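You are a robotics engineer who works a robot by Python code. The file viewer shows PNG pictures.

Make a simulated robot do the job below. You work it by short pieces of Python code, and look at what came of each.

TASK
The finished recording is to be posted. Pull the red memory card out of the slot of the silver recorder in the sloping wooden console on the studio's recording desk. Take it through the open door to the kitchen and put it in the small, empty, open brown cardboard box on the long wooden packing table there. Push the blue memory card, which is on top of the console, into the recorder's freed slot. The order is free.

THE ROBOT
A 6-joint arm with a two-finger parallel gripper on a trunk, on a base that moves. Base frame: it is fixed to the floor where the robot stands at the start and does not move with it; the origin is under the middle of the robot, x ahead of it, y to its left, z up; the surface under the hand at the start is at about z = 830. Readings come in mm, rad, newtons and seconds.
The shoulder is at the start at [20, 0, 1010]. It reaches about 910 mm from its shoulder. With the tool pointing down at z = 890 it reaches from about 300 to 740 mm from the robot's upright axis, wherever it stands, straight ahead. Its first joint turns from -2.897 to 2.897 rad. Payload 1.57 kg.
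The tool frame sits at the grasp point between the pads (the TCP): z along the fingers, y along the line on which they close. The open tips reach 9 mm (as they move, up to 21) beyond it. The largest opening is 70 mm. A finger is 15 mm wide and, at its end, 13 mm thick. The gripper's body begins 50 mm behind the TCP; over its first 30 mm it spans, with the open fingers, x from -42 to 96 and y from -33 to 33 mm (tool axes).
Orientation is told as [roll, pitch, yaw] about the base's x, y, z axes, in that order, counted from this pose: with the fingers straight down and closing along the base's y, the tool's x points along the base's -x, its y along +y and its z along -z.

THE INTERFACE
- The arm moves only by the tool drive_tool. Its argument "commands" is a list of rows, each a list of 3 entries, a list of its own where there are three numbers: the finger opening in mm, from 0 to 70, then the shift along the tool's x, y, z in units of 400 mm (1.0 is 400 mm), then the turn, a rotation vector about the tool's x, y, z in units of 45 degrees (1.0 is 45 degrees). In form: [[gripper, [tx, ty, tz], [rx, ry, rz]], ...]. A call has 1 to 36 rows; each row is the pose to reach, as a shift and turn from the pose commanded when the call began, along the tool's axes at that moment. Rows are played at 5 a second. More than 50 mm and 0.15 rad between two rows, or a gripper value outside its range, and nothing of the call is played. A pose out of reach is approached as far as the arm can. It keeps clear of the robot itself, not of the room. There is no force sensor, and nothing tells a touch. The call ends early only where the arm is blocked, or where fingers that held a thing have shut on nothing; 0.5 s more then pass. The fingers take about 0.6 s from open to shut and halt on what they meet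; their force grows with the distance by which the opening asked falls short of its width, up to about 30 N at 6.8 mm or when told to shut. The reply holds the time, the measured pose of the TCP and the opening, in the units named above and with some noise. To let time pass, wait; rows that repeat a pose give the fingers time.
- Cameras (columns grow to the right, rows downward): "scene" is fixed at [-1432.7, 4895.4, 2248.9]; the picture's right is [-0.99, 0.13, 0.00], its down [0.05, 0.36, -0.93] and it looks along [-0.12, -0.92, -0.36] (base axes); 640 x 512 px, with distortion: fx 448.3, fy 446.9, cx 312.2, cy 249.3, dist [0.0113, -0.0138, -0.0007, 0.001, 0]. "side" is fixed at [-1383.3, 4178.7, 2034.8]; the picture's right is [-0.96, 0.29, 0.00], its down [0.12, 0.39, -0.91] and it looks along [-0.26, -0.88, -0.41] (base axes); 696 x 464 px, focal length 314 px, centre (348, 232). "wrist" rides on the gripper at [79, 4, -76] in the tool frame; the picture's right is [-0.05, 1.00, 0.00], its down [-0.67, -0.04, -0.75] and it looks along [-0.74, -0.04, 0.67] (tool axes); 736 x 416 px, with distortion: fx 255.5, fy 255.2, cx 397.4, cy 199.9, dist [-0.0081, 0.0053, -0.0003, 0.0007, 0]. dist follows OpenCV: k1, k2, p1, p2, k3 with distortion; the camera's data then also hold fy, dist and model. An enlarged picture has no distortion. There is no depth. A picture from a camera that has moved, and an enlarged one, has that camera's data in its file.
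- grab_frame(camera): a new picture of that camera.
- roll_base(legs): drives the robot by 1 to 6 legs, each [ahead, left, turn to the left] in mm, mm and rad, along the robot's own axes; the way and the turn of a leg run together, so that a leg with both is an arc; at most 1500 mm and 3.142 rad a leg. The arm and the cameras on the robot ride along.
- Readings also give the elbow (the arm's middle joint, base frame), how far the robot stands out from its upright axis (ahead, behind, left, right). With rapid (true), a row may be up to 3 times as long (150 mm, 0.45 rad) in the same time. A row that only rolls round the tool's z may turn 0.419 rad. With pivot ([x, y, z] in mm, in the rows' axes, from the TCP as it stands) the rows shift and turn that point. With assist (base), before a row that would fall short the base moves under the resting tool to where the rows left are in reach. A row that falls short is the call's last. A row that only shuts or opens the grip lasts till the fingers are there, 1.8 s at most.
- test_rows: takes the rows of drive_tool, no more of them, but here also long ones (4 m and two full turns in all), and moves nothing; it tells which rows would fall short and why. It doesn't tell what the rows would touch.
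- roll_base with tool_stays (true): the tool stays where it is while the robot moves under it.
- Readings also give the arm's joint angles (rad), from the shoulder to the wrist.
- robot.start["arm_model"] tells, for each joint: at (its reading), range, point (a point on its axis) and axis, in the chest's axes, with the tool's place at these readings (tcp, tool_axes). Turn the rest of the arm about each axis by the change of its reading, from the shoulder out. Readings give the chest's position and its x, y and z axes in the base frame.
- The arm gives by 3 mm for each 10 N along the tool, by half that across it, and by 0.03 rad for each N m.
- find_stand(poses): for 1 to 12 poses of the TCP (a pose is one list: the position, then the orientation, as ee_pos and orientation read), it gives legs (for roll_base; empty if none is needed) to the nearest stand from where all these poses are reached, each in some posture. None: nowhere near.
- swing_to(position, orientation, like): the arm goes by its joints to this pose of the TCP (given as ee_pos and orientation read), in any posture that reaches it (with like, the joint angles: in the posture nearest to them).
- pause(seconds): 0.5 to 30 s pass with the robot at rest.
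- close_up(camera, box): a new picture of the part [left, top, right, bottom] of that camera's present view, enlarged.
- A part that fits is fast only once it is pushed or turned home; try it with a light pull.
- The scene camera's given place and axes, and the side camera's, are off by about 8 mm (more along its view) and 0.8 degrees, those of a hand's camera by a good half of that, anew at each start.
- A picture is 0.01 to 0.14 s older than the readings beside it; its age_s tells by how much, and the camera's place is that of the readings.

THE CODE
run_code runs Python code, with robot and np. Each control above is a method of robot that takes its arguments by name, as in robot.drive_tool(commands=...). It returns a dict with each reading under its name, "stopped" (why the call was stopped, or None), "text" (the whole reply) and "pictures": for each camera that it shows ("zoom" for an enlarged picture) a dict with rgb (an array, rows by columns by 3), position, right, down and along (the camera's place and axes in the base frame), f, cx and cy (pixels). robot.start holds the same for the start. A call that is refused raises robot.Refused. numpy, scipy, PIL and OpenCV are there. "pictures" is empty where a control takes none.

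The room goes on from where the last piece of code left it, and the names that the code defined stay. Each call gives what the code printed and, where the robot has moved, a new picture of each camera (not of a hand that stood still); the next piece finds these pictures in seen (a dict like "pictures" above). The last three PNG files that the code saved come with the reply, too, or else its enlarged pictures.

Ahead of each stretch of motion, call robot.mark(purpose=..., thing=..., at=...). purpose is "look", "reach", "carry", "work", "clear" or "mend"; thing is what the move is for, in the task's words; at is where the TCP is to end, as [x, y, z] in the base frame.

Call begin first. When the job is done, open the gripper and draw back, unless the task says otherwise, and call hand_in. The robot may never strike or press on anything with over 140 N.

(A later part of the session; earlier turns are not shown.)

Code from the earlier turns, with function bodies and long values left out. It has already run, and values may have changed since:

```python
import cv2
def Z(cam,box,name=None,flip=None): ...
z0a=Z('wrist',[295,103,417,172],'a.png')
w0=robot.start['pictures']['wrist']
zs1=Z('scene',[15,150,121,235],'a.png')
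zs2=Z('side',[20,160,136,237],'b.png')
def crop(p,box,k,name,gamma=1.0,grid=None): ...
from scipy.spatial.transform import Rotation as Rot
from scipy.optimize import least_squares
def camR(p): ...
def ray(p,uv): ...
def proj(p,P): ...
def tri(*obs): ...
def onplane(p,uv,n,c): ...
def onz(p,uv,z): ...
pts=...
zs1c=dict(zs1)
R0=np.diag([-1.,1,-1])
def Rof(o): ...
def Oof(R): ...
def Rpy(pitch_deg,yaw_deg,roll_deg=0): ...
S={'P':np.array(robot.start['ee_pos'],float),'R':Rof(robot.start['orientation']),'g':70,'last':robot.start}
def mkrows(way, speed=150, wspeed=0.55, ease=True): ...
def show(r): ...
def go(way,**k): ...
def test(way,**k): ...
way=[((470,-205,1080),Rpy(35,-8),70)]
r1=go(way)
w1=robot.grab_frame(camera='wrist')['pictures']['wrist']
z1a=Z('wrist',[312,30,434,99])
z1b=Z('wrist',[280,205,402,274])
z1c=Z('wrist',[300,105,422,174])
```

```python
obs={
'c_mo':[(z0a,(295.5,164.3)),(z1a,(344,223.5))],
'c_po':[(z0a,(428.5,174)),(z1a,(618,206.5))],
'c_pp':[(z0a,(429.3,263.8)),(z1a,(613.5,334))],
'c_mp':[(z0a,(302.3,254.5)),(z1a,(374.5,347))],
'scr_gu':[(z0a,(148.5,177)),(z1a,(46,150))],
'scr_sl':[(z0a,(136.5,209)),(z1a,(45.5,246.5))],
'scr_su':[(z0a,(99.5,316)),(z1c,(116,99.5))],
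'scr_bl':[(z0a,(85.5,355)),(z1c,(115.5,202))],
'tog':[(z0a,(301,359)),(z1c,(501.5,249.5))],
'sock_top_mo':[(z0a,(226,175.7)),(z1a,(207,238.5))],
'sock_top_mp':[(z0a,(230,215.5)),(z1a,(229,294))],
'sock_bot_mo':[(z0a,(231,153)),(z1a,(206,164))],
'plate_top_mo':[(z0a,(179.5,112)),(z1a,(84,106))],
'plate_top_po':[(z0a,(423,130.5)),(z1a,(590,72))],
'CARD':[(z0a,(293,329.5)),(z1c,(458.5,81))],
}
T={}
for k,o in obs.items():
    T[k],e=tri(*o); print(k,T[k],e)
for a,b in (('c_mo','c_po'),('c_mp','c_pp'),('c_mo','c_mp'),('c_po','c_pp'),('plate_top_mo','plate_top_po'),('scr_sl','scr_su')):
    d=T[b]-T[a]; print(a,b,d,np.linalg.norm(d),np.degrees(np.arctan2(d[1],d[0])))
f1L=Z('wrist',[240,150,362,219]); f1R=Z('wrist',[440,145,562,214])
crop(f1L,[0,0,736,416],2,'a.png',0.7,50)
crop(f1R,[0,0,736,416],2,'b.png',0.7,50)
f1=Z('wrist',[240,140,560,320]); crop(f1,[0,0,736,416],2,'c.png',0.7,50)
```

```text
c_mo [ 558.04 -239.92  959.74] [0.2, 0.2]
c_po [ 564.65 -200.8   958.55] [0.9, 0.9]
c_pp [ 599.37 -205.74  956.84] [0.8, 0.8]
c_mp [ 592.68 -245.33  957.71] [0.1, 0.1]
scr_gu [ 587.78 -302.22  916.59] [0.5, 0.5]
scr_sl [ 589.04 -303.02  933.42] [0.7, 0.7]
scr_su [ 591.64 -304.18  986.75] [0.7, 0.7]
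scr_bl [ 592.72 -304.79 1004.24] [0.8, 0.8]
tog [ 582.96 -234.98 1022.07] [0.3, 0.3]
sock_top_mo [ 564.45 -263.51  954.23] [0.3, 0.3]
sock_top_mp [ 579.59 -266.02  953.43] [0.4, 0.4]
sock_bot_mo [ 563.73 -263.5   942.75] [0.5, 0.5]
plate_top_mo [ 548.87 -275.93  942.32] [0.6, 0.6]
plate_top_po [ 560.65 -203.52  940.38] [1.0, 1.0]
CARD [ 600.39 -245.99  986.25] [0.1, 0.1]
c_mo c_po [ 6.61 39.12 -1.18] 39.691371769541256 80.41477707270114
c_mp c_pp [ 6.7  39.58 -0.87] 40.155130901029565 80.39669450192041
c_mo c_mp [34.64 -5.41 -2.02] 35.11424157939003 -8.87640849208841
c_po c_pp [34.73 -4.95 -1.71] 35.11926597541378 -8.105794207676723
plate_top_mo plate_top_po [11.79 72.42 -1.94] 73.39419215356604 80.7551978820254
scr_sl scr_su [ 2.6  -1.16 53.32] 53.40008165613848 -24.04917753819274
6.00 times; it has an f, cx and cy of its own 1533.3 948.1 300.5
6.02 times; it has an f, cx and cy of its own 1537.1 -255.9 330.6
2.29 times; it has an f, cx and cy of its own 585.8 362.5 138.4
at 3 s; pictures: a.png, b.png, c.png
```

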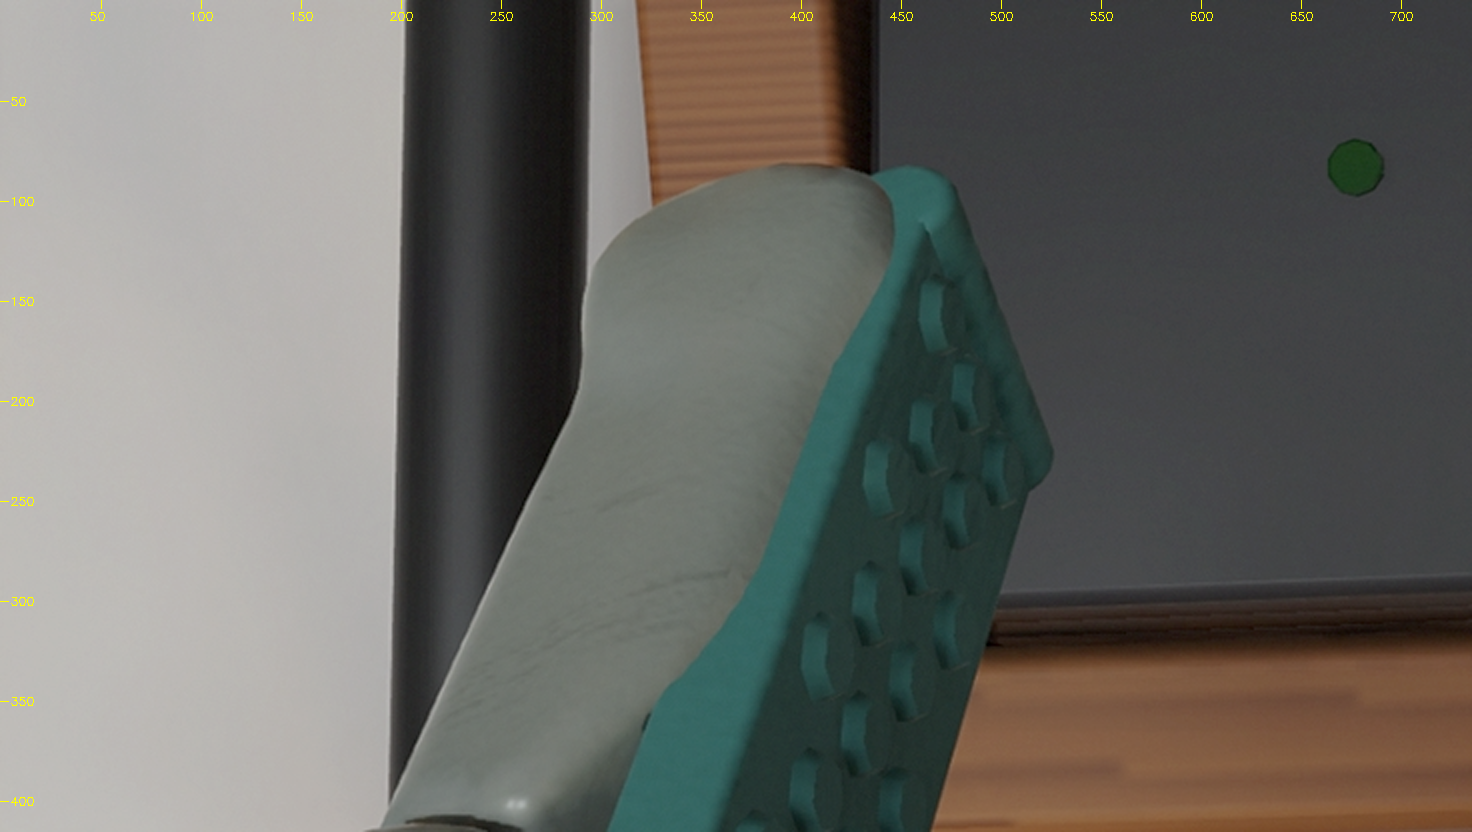

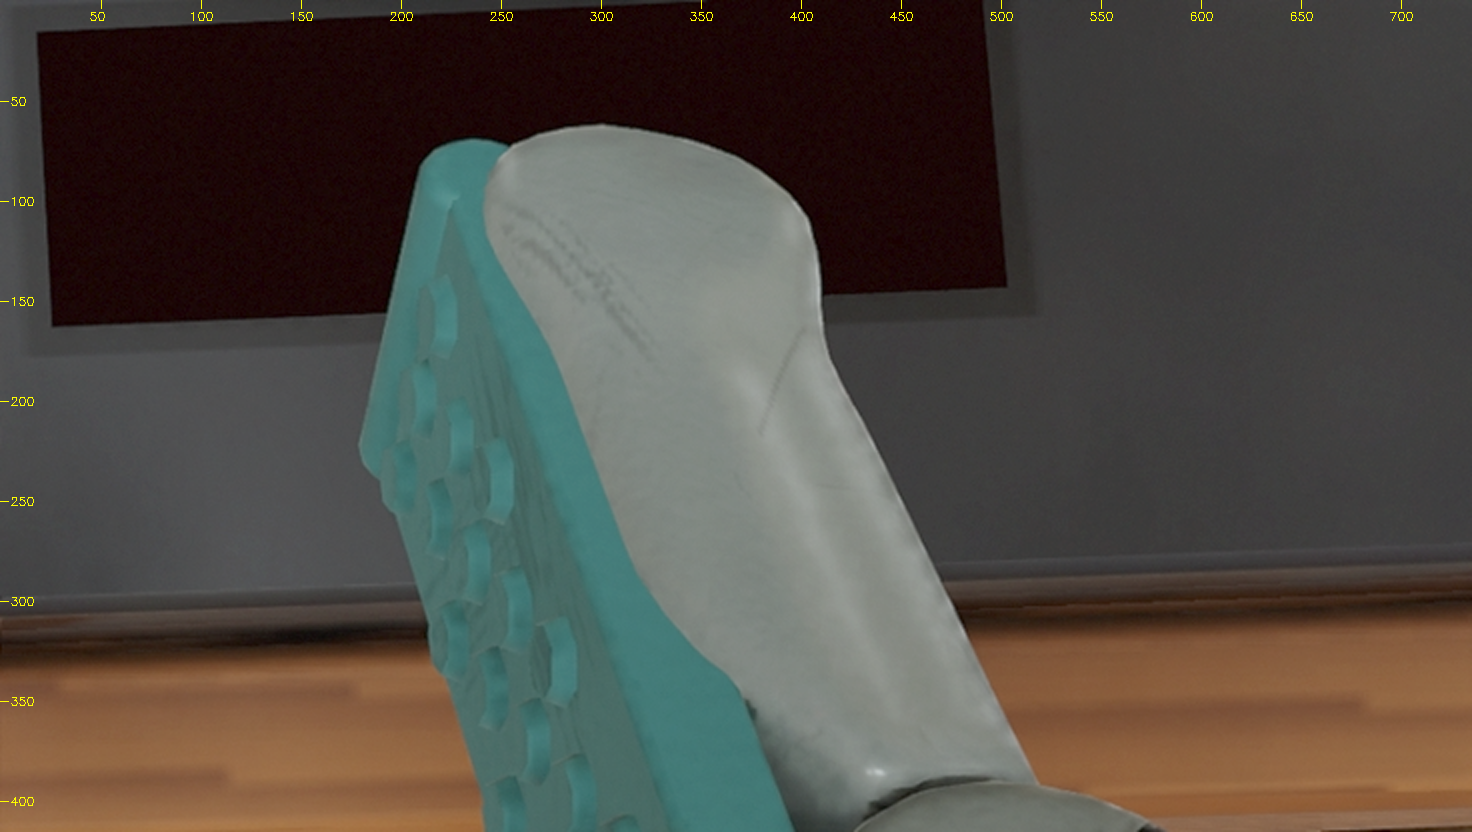

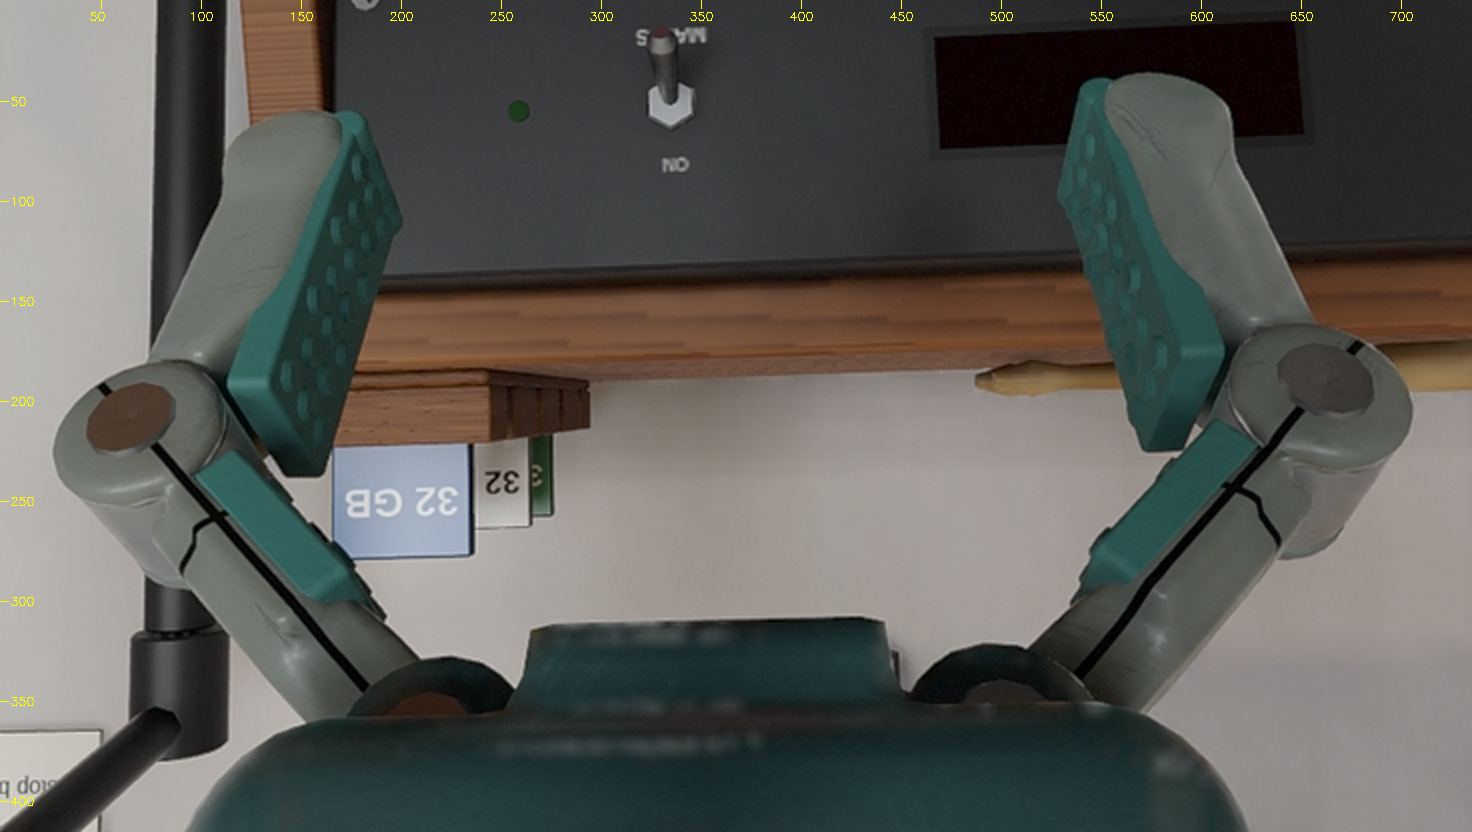

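```python
def handeye(p,r):
    Rt=Rof(r['orientation']); return Rt.T@(p['position']-np.array(r['ee_pos'])),Rt.T@camR(p)
tc0,Rc0=handeye(w0,robot.start); tc1,Rc1=handeye(w1,r1)
print(tc0,tc1); print(np.round(Rc0,4).tolist()); print(np.round(Rc1,4).tolist())
tc=(tc0+tc1)/2; Rc=Rot.from_matrix([Rc0,Rc1]).mean().as_matrix()
def intool(p,t=None,R=None):
    t=tc if t is None else t; R=Rc if R is None else R
    q=dict(p); q['position']=t; q['right'],q['down'],q['along']=R.T; return q
L=intool(f1L);Rr=intool(f1R);F=intool(f1)
print('tip near',onplane(L,(461,110),[0,1,0],-35),onplane(Rr,(227,98),[0,1,0],35))
print('tip far',onplane(L,(514,245),[0,1,0],-35),onplane(Rr,(191,238),[0,1,0],35))
print('tip near ext',onplane(L,(470,86),[0,1,0],-36),onplane(Rr,(217,73),[0,1,0],36))
print('tip far ext',onplane(L,(526,227),[0,1,0],-36),onplane(Rr,(179,222),[0,1,0],36))
print('base near',onplane(F,(134,192),[0,1,0],-35),onplane(F,(593,175),[0,1,0],35))
print('base far',onplane(F,(161,237),[0,1,0],-35),onplane(F,(572,225),[0,1,0],35))
for y in (45,47,49): print('knuckle',y,onplane(F,(65,208),[0,1,0],-y),onplane(F,(662.5,188.5),[0,1,0],y))
for x in (10,15,20): print('palm',x,onplane(F,(265,313),[1,0,0],x),onplane(F,(442,309),[1,0,0],x))
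for P in ([7.5,-35,9],[-7.5,-35,9]): print(proj(L,P))
for P in ([7.5,35,9],[-7.5,35,9]): print(proj(Rr,P))
```

```text
[ 79.54   6.86 -75.36] [ 77.78   5.52 -76.46]
[[-0.0574, -0.6659, -0.7438], [0.9984, -0.0381, -0.0429], [0.0002, -0.7451, 0.667]]
[[-0.0533, -0.6662, -0.7439], [0.9986, -0.0354, -0.0399], [0.0002, -0.745, 0.6671]]
tip near [  3.78 -35.    12.47] [10.18 35.    4.95]
tip far [-11.21 -35.    12.66] [-3.92 35.    5.77]
tip near ext [  1.76 -36.    17.71] [ 7.49 36.   10.9 ]
tip far ext [-14.81 -36.    18.36] [-8.49 36.   12.12]
base near [  4.36 -35.   -19.11] [ 12.06  35.   -24.71]
base far [ -9.51 -35.   -18.86] [ -1.39  35.   -24.19]
knuckle 45 [  5.05 -45.   -22.35] [  9.72  45.   -25.74]
knuckle 47 [  2.17 -47.   -20.26] [  6.17  47.   -23.16]
knuckle 49 [ -0.7  -49.   -18.16] [  2.62  49.   -20.57]
palm 10 [ 10.    -9.89 -43.17] [ 10.    12.25 -43.22]
palm 15 [ 15.    -8.72 -45.56] [ 15.    11.81 -45.6 ]
palm 20 [ 20.    -7.54 -47.94] [ 20.    11.37 -47.98]
[435.9  102.73]
[492.98 245.87]
[208.19  90.54]
[175.55 241.42]
at 3 s; pictures: none, as the robot has not moved
```

```python
yaw=-9.3
Rg=Rpy(35,yaw)
Pg=np.array([556.3,-220.5,969.4])
r2=go([(Pg-32*Rg[:,2],Rg,54)],speed=110)
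w2=robot.grab_frame(camera='wrist')['pictures']['wrist']
print(handeye(w2,r2)[0])
for k in T: print(k,proj(w2,T[k]))
```

```text
t 5.1 stopped None pos [538.6, -216.2, 996.0] ori deg [  0.   -35.07  -9.45] gap 52.7 
 joints [0.452, 0.316, 0.0, 1.913, 0.483, 0.36, -0.695] base [3.0, -2.1, -0.006] out [560.0, 325.0, 292.0, 285.0] elbow [155.7, -65.4, 1340.7]
 cmd [ 538.19 -217.53  995.61] [  0.  -35.   -9.3]
[ 79.79   2.47 -75.67]
c_mo [362.64 134.37]
c_po [436.27 129.  ]
c_pp [431.66 147.08]
c_mp [372.22 150.8 ]
scr_gu [293.91 101.12]
scr_sl [293.48 124.15]
scr_su [292.74 197.89]
scr_bl [292.41 222.75]
tog [385.8  247.91]
sock_top_mo [327.94 133.56]
sock_top_mp [335.34 141.31]
sock_bot_mo [327.45 114.41]
plate_top_mo [293.47 104.51]
plate_top_po [429.02  93.94]
CARD [375.38 194.04]
at 5 s; pictures: scene, wrist, side
```

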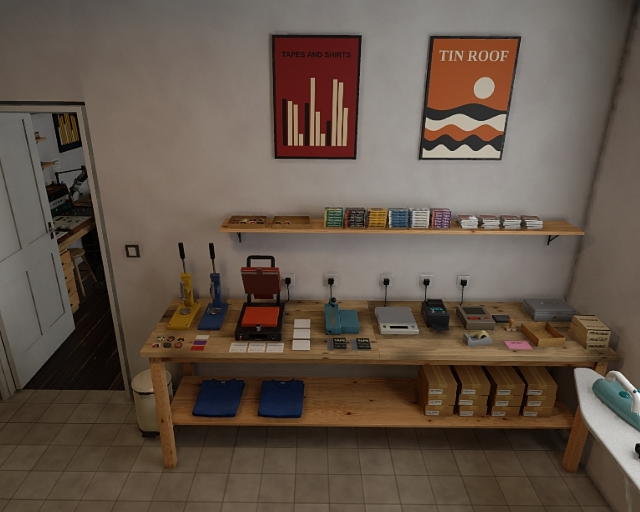

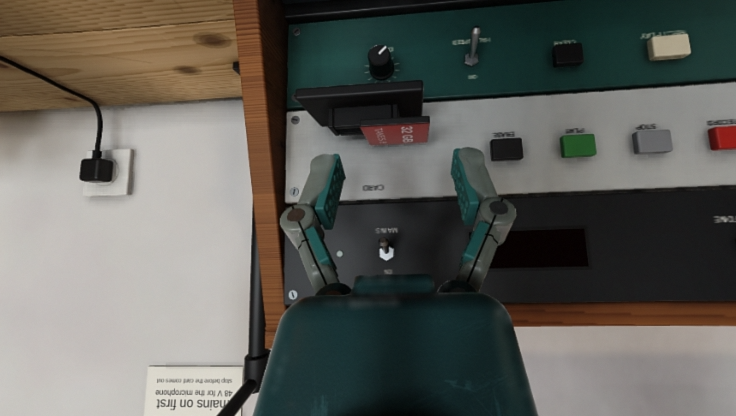

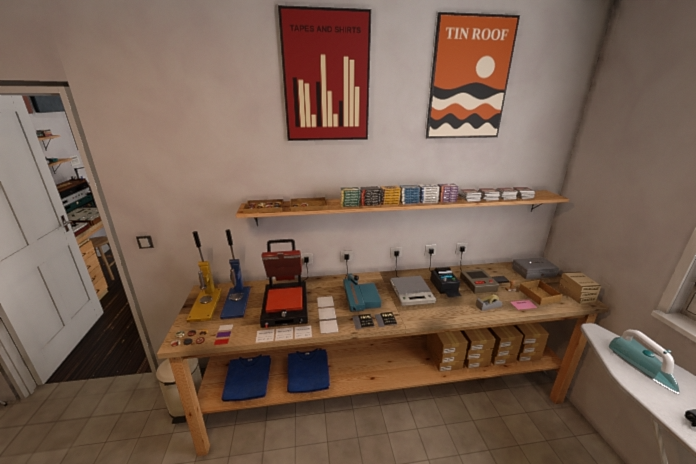

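```python
z2a=Z('wrist',[315,80,437,149])
z2b=Z('wrist',[275,140,397,209])
z2c=Z('wrist',[425,130,547,199])
z2d=Z('wrist',[275,75,397,144])
z2e=Z('wrist',[275,235,397,304])
z2f=Z('wrist',[275,15,397,84])
z2g=Z('wrist',[270,130,530,277])
crop(z2a,[0,0,736,416],2,'a.png',0.5,50)
crop(z2b,[0,0,736,416],2,'b.png',0.7,50)
crop(z2c,[0,0,736,416],2,'c.png',0.7,50)
for i in range(3):
    q=robot.grab_frame(camera='wrist'); print(q.keys(),q['pictures']['wrist']['position'],q['pictures']['wrist']['along'].tolist())
print(seen['wrist']['position'], r2['pictures'].keys())
```

```text
6.00 times; it has an f, cx and cy of its own 1533.3 497.0 721.6
6.02 times; it has an f, cx and cy of its own 1537.1 738.5 361.1
6.02 times; it has an f, cx and cy of its own 1537.1 -165.4 421.1
5.99 times; it has an f, cx and cy of its own 1531.4 737.3 751.6
5.99 times; it has an f, cx and cy of its own 1529.5 736.9 -210.4
5.99 times; it has an f, cx and cy of its own 1529.5 737.1 1111.1
2.82 times; it has an f, cx and cy of its own 720.2 361.0 197.5
dict_keys(['stopped', 'text', 'taken', 'pictures']) [ 431.7 -195.9 1012.1] [0.9724, -0.1997, -0.1205]
dict_keys(['stopped', 'text', 'taken', 'pictures']) [ 431.7 -195.9 1012.1] [0.9724, -0.1997, -0.1205]
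dict_keys(['stopped', 'text', 'taken', 'pictures']) [ 431.7 -195.9 1012.1] [0.9724, -0.1997, -0.1205]
[ 431.7 -195.9 1012.1] dict_keys([])
at 5 s; pictures: a.png, b.png, c.png
```

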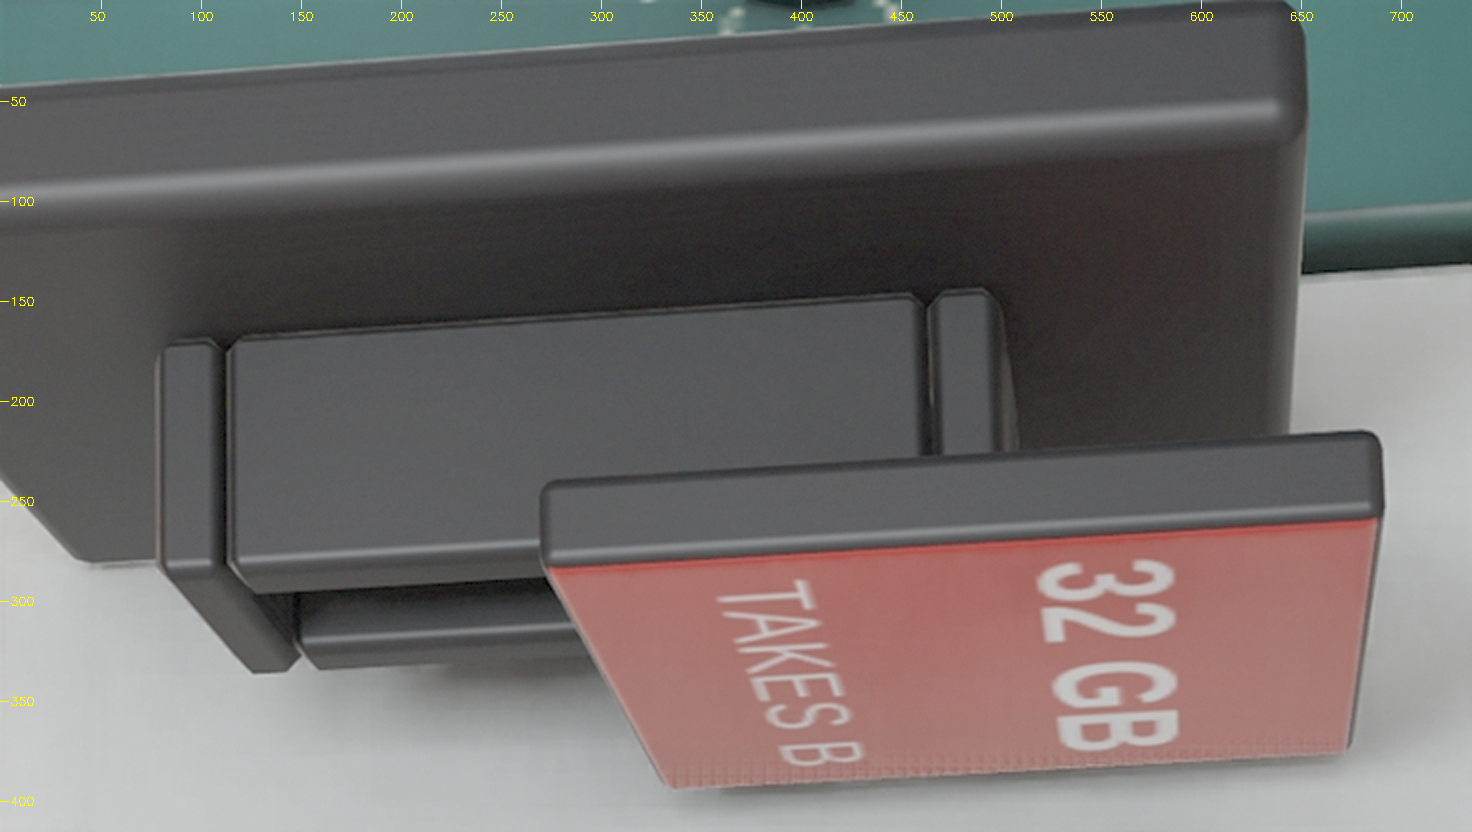

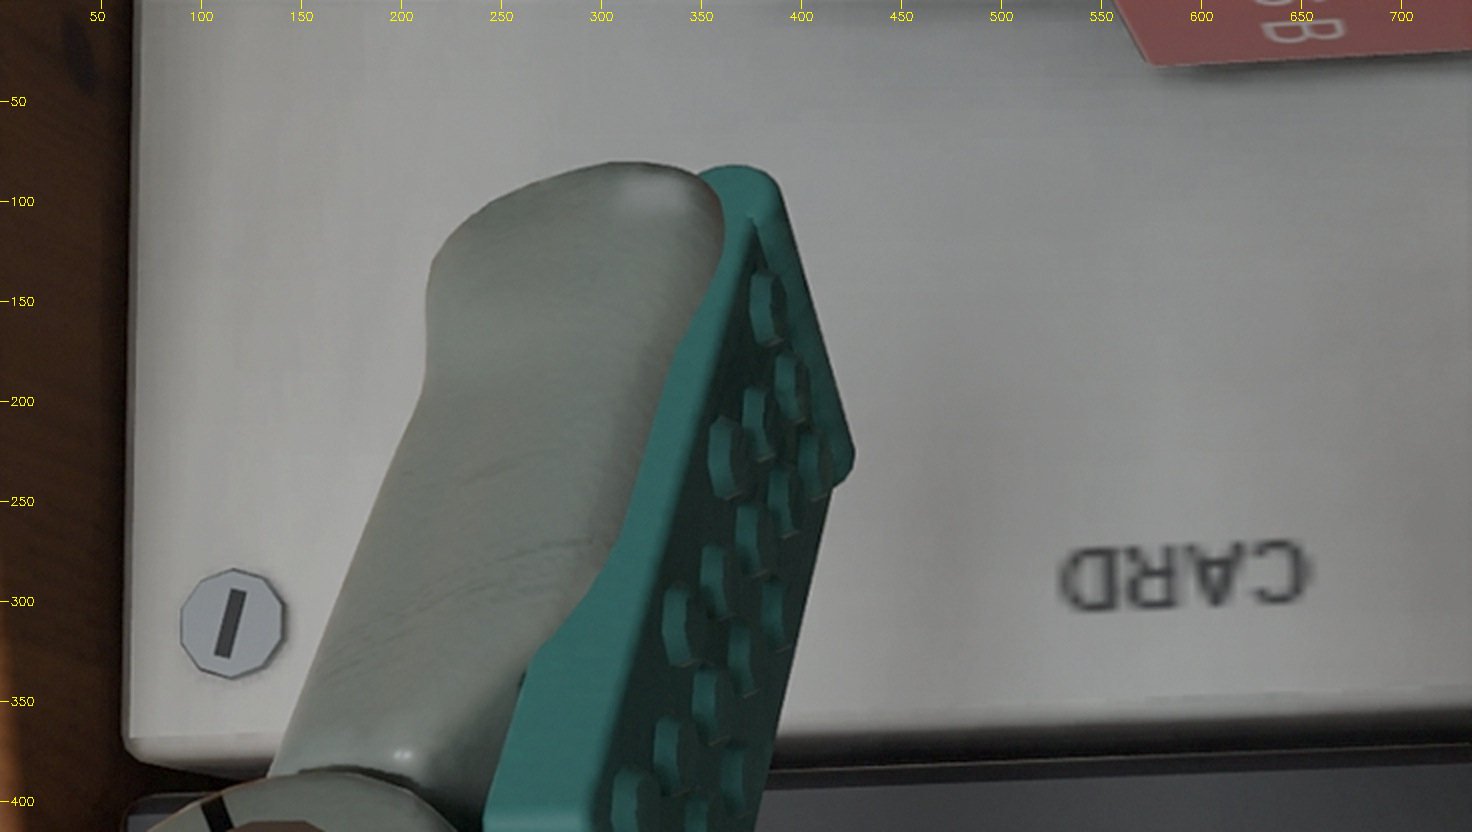

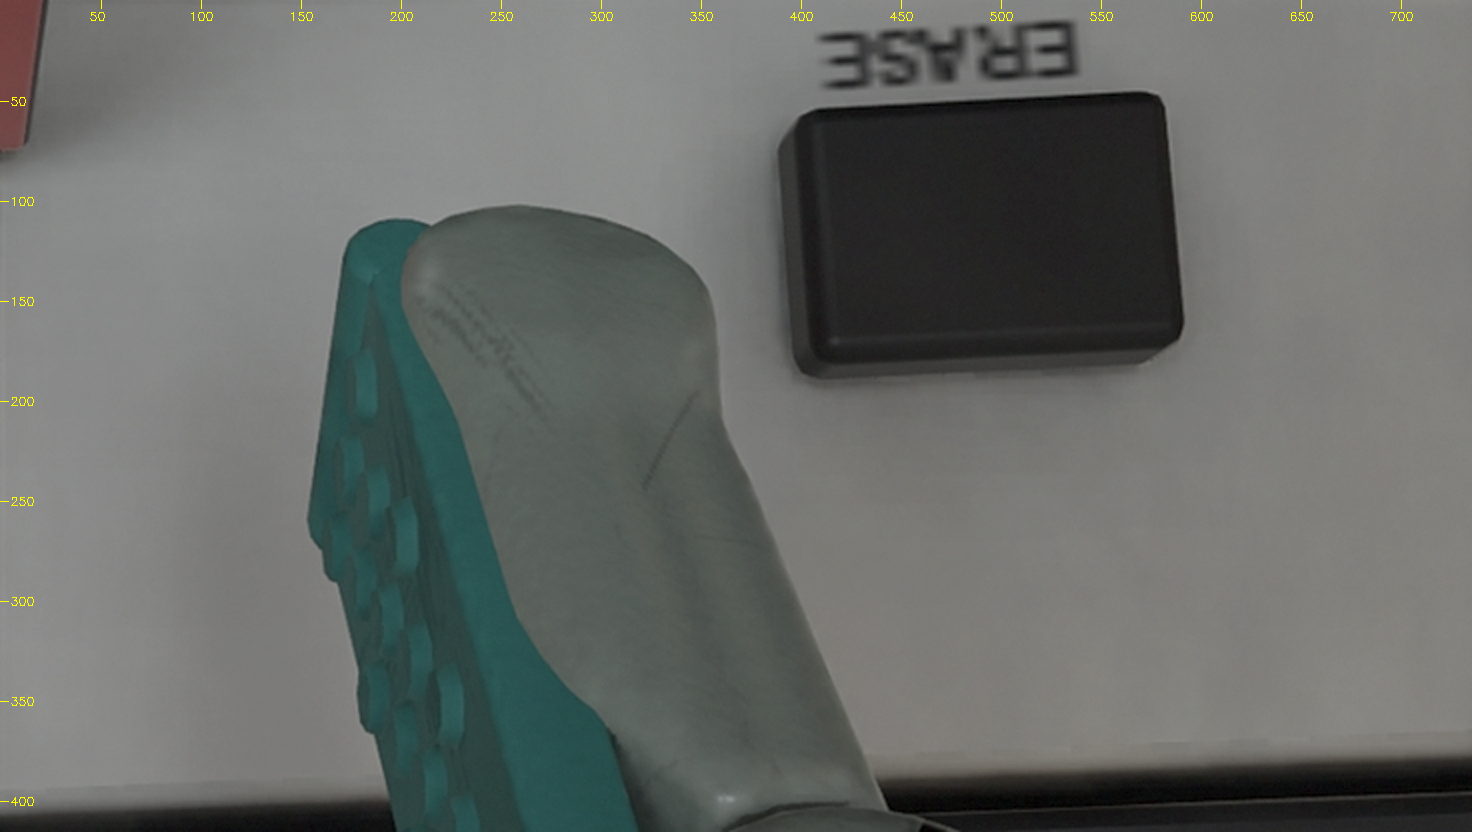

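```python
crop(z2d,[0,0,736,416],2,'a.png',0.5,50)
crop(z2e,[0,0,736,416],2,'b.png',0.7,50)
crop(z2g,[0,0,736,416],2,'c.png',0.7,50)
```

```text
at 5 s; pictures: a.png, b.png, c.png
```

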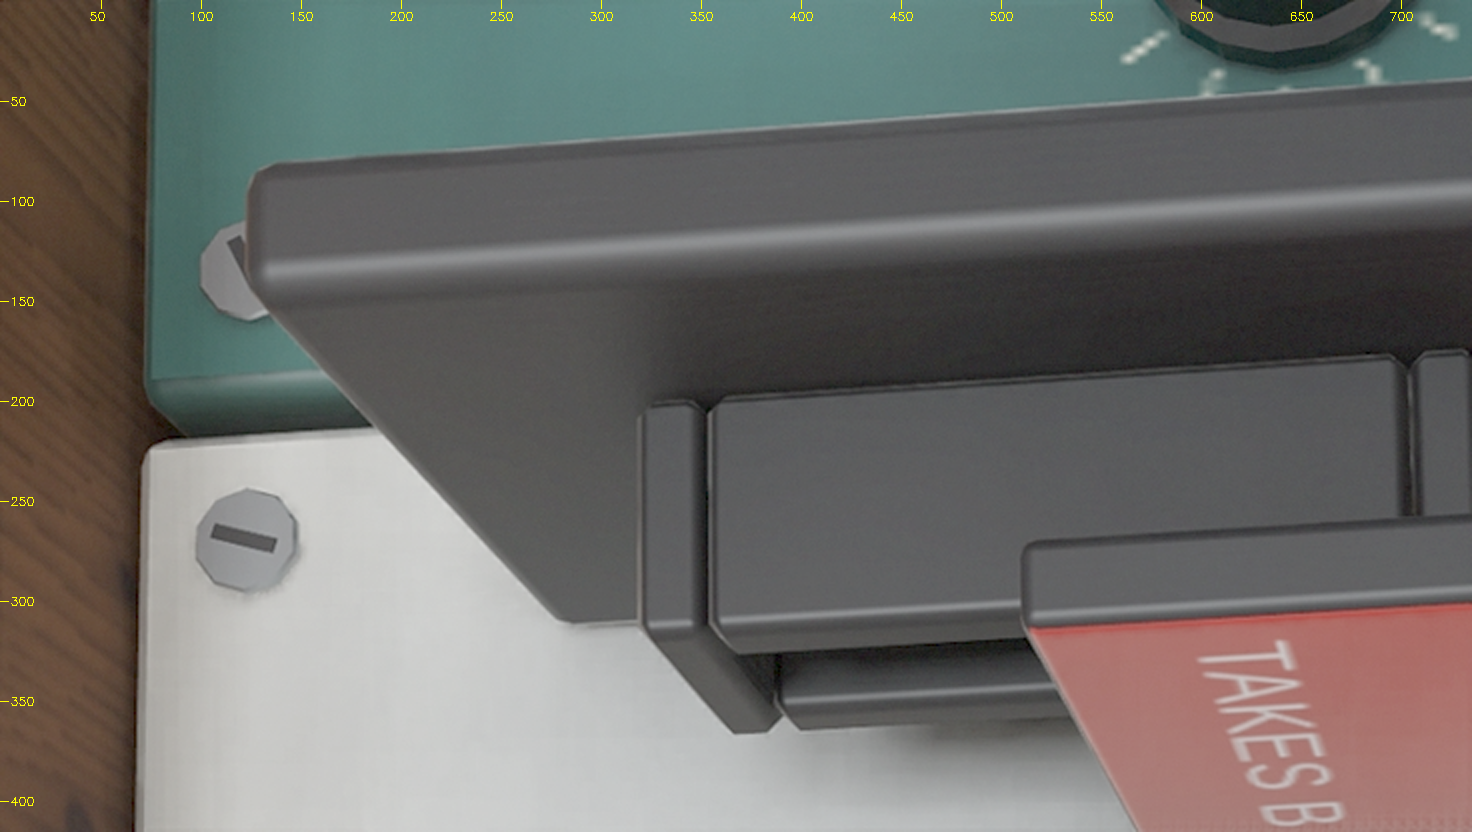

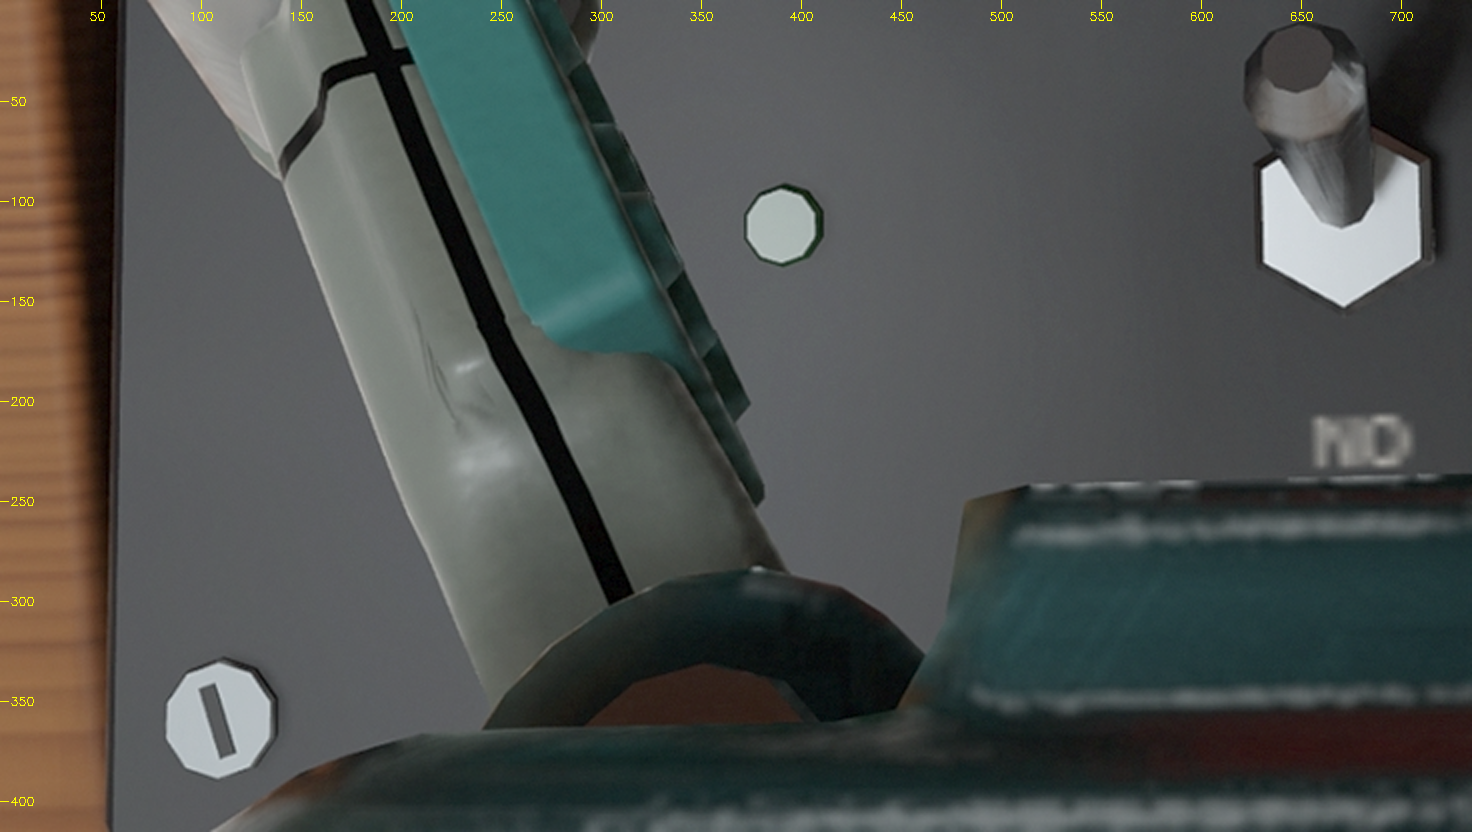

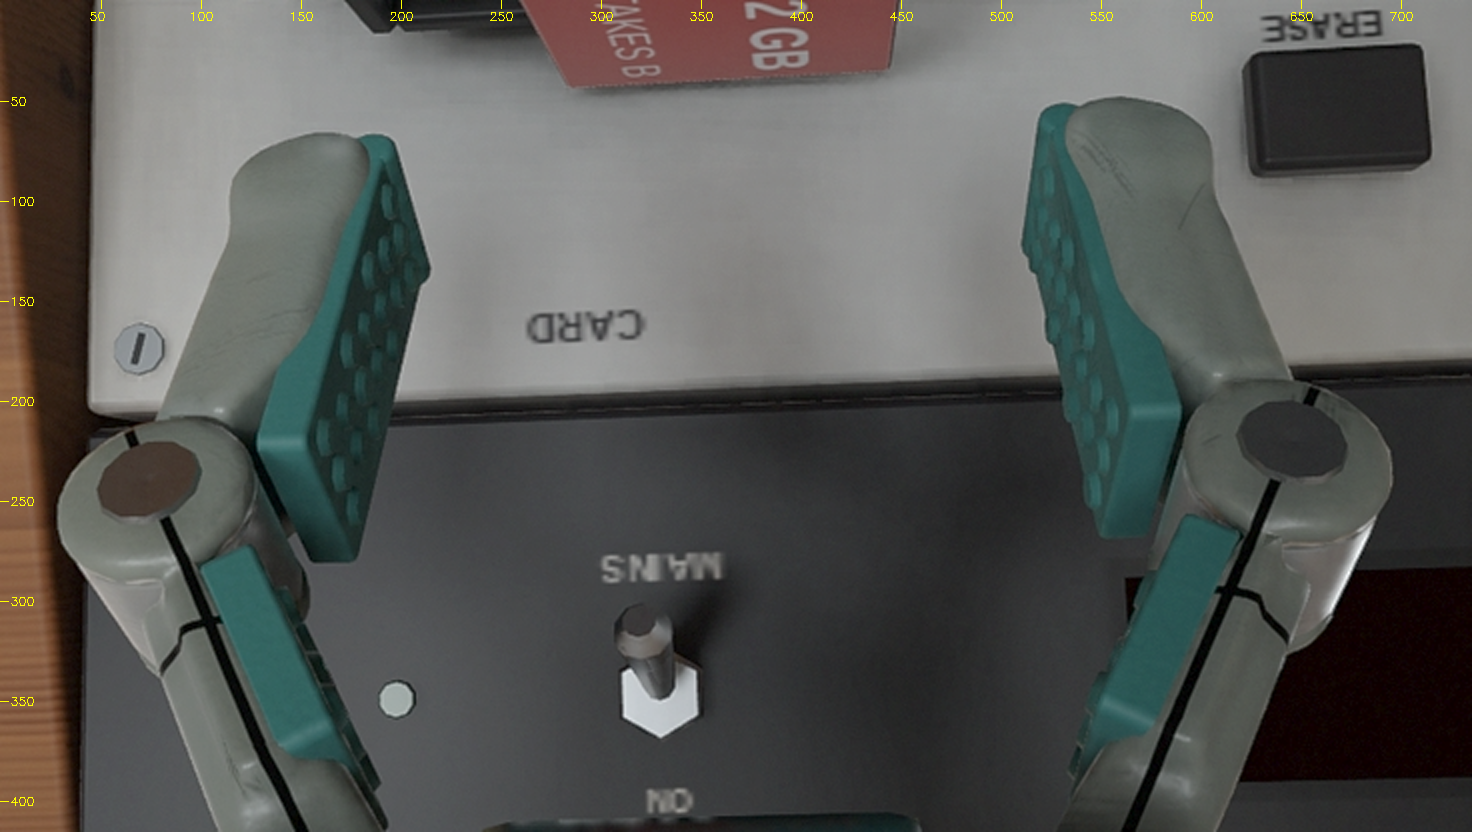

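```python
tcN=np.array([79.,4.2,-76.]); RcN=Rot.from_matrix([Rc0,Rc1,handeye(w2,r2)[1]]).mean().as_matrix()
V={}
def key(p): return tuple(np.round(p['position'],1))
def addview(w,r,cmd=None):
    Rp=camR(w)@RcN.T; Rl=[Rp,Rof(r['orientation'])]
    Rm=Rot.from_matrix(Rl).mean().as_matrix()
    Pl=[w['position']-Rp@tcN,np.array(r['ee_pos'])]
    print('view',Pl,np.degrees(Oof(Rp)),np.degrees(r['orientation']))
    V[key(w)]=(np.mean(Pl,0),Rm)
addview(w0,robot.start);addview(w1,r1);addview(w2,r2)
for k,o in {'c_mo':(z2a,(274,283.5)),'c_po':(z2a,(688,258.5)),'c_pp':(z2a,(672.5,376)),'c_mp':(z2a,(334,394.5)),
 'scr_sl':(z2d,(121.7,268.7)),'scr_su':(z2b,(115,311.5)),'tog':(z2e,(648.5,28.5)),'CARD':(z2b,(592.5,287.5)),
 'sock_top_mo':(z2a,(79,284)),'sock_top_mp':(z2a,(124.5,336)),'sock_bot_mo':(z2a,(78,169))}.items(): obs[k].append(o)
obs['led']=[(z1c,(316.3,354.3)),(z2e,(390,112.3))]
obs['nut']=[(z1c,(516.5,373.5)),(z2e,(671.5,153.5))]
obs['sock_bot_po']=[(z1a,(493,146)),(z2a,(499,143))]
obs['sock_j_m']=[(z1a,(230,167)),(z2a,(111.5,174))]
obs['sock_j_p']=[(z1a,(468.5,151.5)),(z2a,(463,152))]
SIG={k:1.0 for k in obs}
for k in ('sock_top_mo','sock_top_mp','sock_bot_mo','plate_top_mo','plate_top_po','sock_bot_po'): SIG[k]=3
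# symmetric finger features: name:(left obs,right obs,gap)
FING={'near70':((f1L,(461,110)),(f1R,(227,98))),'far70':((f1L,(514,245)),(f1R,(191,238))),'kn70':((f1,(65,208)),(f1,(662.5,188.5))),
'bn70':((f1,(134,192)),(f1,(593,175))),'bf70':((f1,(161,237)),(f1,(572,225))),
'near53':((z2b,(375,108.5)),(z2c,(186,137.5))),'far53':((z2b,(416,243)),(z2c,(161,274))),'kn53':((z2g,(74.3,239.5)),(z2g,(646,219.5))),
'bn53':((z2g,(153,221)),(z2g,(564,205))),'bf53':((z2g,(178,280)),(z2g,(550,268.5))),'palm':((f1,(265,314)),(f1,(442,310)))}
def pc(p,c):
    if 'dist' in p:
        K=np.array([[p['f'],0,p['cx']],[0,p['fy'],p['cy']],[0,0,1]])
        return cv2.projectPoints(c.reshape(1,3),np.zeros(3),np.zeros(3),K,np.array(p['dist'],float))[0][0,0]
    return np.array([p['cx']+p['f']*c[0]/c[2],p['cy']+p['f']*c[1]/c[2]])
def BA(extra=None):
    vk=list(V);pk=list(obs);fk=list(FING)
    x0=[np.zeros(6)]+[np.zeros(6) for _ in vk]+[T[k] if k in T else tri(*obs[k])[0] for k in pk]+[np.array([0,30,0.]) for _ in fk]
    x0=np.concatenate(x0)
    def unpack(x):
        t=tcN+x[:3];R=RcN@Rot.from_rotvec(x[3:6]/100).as_matrix();i=6;vs={}
        for k in vk:
            vs[k]=(V[k][0]+x[i:i+3],Rot.from_rotvec(x[i+3:i+6]/100).as_matrix()@V[k][1]);i+=6
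        ps={}
        for k in pk: ps[k]=x[i:i+3];i+=3
        fs={}
        for k in fk: fs[k]=x[i:i+3];i+=3
        return t,R,vs,ps,fs
    def res(x):
        t,R,vs,ps,fs=unpack(x);r=[x[:3]/3,x[3:6]/0.6]
        for j in range(len(vk)): r+=[x[6+6*j:9+6*j]/0.7,x[9+6*j:12+6*j]/0.2]
        for k in pk:
            for p,uv in obs[k]:
                P,Rt=vs[key(p)]; r.append((pc(p,R.T@(Rt.T@(ps[k]-P)-t))-uv)/SIG.get(k,1.))
        for k in fk:
            for (p,uv),s in zip(FING[k],(-1,1)): r.append((pc(p,R.T@(fs[k]*[1,s,1]-t))-uv)/1.5)
        r.append([(fs['near70'][0]+fs['far70'][0])/1,(fs['near53'][0]+fs['far53'][0])/1,(fs['near70'][1]-35.6)/0.5,(fs['far70'][1]-fs['near70'][1])/0.1,(fs['far53'][1]-fs['near53'][1])/0.1,
           (fs['near70'][1]-fs['near53'][1]-8.4)/0.4,(fs['near70'][2]-7)/1.5,(fs['near70'][2]-fs['far70'][2])/0.3,(fs['kn70'][0]-fs['kn53'][0])/0.1,(fs['bn70'][0]+fs['bf70'][0]),(fs['bn53'][0]+fs['bf53'][0]),(fs['palm'][0]-12)/5,(fs['kn70'][0]-9)/3,
           (fs['bn70'][1]-fs['bf70'][1])/.3,(fs['bn53'][1]-fs['bf53'][1])/.3])
        if extra: r.append(extra(ps))
        return np.concatenate(r)
    s=least_squares(res,x0,loss='soft_l1',f_scale=2)
    print('cost',s.cost,len(s.fun)-len(x0),'handeye',s.x[:3],np.degrees(s.x[3:6]/100))
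    for j,k in enumerate(vk): print(' view',k,s.x[6+6*j:9+6*j],np.degrees(s.x[9+6*j:12+6*j]/100))
    return unpack(s.x)
tH,RH,VS,PS,FS=BA()
for k in PS: print(k,PS[k], VS[key(w2)][1].T@(PS[k]-VS[key(w2)][0]))
for k in FS: print(k,FS[k])
for a,b in (('c_mo','c_po'),('c_mp','c_pp'),('c_mo','c_mp'),('c_po','c_pp'),('sock_j_m','sock_j_p'),('sock_bot_mo','sock_bot_po'),('scr_sl','scr_su')):
    d=PS[b]-PS[a]; print(a,b,d,np.linalg.norm(d),np.degrees(np.arctan2(d[1],d[0])))
```

```text
view [array([ 378.5 , -131.25, 1291.52]), array([ 379. , -133.6, 1292.1])] [-0.02 -0.16 -0.09] [ 0.   -0.11  0.11]
view [array([ 469.33, -202.29, 1082.14]), array([ 468.4, -203.5, 1081. ])] [ -0.05 -35.1   -8.15] [  0.   -35.07  -8.19]
view [array([ 537.9 , -217.54,  995.14]), array([ 538.6, -216.2,  996. ])] [ -0.07 -34.99  -9.25] [  0.   -35.07  -9.45]
cost 12.031898747672026 68 handeye [ 2.48  0.42 -3.13] [-0.62  0.02  0.12]
 view (np.float64(299.3), np.float64(-126.9), np.float64(1367.3)) [ 0.29 -0.27  0.16] [-0.04 -0.06 -0.  ]
 view (np.float64(362.7), np.float64(-182.7), np.float64(1098.9)) [-0.14 -0.3  -0.12] [-0.   -0.01  0.01]
 view (np.float64(431.7), np.float64(-195.9), np.float64(1012.1)) [-0.15  0.6  -0.04] [-0.01  0.02 -0.02]
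c_mo [ 570.26 -244.4   951.8 ] [ -4.65 -22.47  56.67]
c_po [ 576.23 -203.04  951.65] [-3.88 19.3  56.27]
c_pp [ 610.89 -207.91  951.77] [-32.6   20.15  76.25]
c_mp [ 604.64 -249.26  951.94] [-33.16 -21.66  76.47]
scr_gu [ 601.84 -310.08  906.58] [-12.99 -82.09 117.76]
scr_sl [ 602.01 -310.31  925.39] [-23.94 -82.3  102.47]
scr_su [ 602.02 -310.38  983.28] [-57.17 -82.41  55.07]
scr_bl [ 602.05 -310.54 1002.19] [-68.07 -82.57  39.61]
tog [ 591.58 -238.   1020.92] [-60.67 -12.73  11.52]
sock_top_mo [ 576.62 -269.05  946.46] [-10.01 -45.75  66.96]
sock_top_mp [ 591.74 -271.05  946.66] [-22.61 -45.26  75.54]
sock_bot_mo [ 577.22 -269.42  933.05] [ -2.85 -46.01  78.32]
plate_top_mo [ 561.55 -282.79  932.29] [  8.47 -61.76  71.33]
plate_top_po [ 573.15 -206.02  931.43] [ 9.82 15.88 71.37]
CARD [ 611.46 -249.8   982.7 ] [-56.39 -21.1   55.18]
led [ 607.59 -275.67 1031.16] [-84.52 -47.29  15.73]
nut [ 610.16 -240.56 1036.71] [-85.1  -12.23   9.34]
sock_bot_po [ 583.73 -223.29  933.11] [-2.    0.56 77.61]
sock_j_m [ 577.66 -265.57  933.92] [ -3.19 -42.14  77.49]
sock_j_p [ 582.84 -227.13  934.05] [-2.33 -3.37 76.7 ]
near70 [ 7.26 35.57  6.7 ]
far70 [-7.37 35.53  6.81]
kn70 [  8.66  45.48 -27.27]
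bn70 [  6.97  36.49 -23.2 ]
bf70 [ -7.21  36.45 -23.06]
near53 [ 7.55 27.08 12.81]
far53 [-7.29 27.07 13.52]
kn53 [  8.66  37.13 -20.67]
bn53 [  6.98  27.85 -16.46]
bf53 [ -7.01  27.87 -16.7 ]
palm [ 16.26  10.45 -48.99]
c_mo c_po [ 5.97 41.35 -0.14] 41.78276556662005 81.78474470751634
c_mp c_pp [ 6.25 41.35 -0.17] 41.81925891451833 81.39819780054384
c_mo c_mp [34.38 -4.87  0.14] 34.71910506200748 -8.05525120832986
c_po c_pp [34.66 -4.87  0.11] 35.00126115074798 -7.998509477391096
sock_j_m sock_j_p [ 5.18 38.44  0.13] 38.7906085393635 82.31847787967308
sock_bot_mo sock_bot_po [ 6.52 46.13  0.06] 46.59110382243693 81.96167669107874
scr_sl scr_su [ 0.01 -0.07 57.89] 57.885210949965796 -83.30169619295455
at 5 s; pictures: none, as the robot has not moved
```

```python
T.update(PS)
yaw=-8.1
Pv,Rv=VS[key(w2)]
print(Pv,S['P'])
Pg=S['P']+Rv@np.array([-6.3,-2.3,46.2]); Rg=Rpy(35,yaw)
print(Pg)
robot.mark(purpose='reach',thing='red memory card',at=Pg.tolist())
r3=go([(Pg,Rg,54)],speed=55)
w3=robot.grab_frame(camera='wrist')['pictures']['wrist']
z3a=Z('wrist',[290,120,412,189]);z3b=Z('wrist',[390,120,512,189]);z3c=Z('wrist',[250,110,530,268])
crop(z3a,[0,0,736,416],2,'a.png',0.5,50)
crop(z3b,[0,0,736,416],2,'b.png',0.5,50)
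crop(z3c,[0,0,736,416],2,'c.png',0.6,50)
```

```text
[ 538.1  -216.27  995.53] [ 538.19 -217.53  995.61]
[ 569.05 -224.99  961.39]
t 6.7 stopped None pos [570.0, -224.9, 961.8] ori deg [  0.06 -34.84  -8.37] gap 52.7 
 joints [0.443, 0.44, 0.0, 1.829, 0.541, 0.33, -0.763] base [3.0, -2.1, -0.006] out [590.0, 324.0, 292.0, 285.0] elbow [192.1, -78.4, 1322.3]
 cmd [ 569.05 -224.99  961.39] [ -0.  -35.   -8.1]
6.01 times; it has an f, cx and cy of its own 1535.2 647.7 481.4
6.02 times; it has an f, cx and cy of its own 1537.1 45.2 481.5
2.62 times; it has an f, cx and cy of its own 669.6 387.8 236.5
at 7 s; pictures: scene, wrist, side, a.png, b.png, c.png
```

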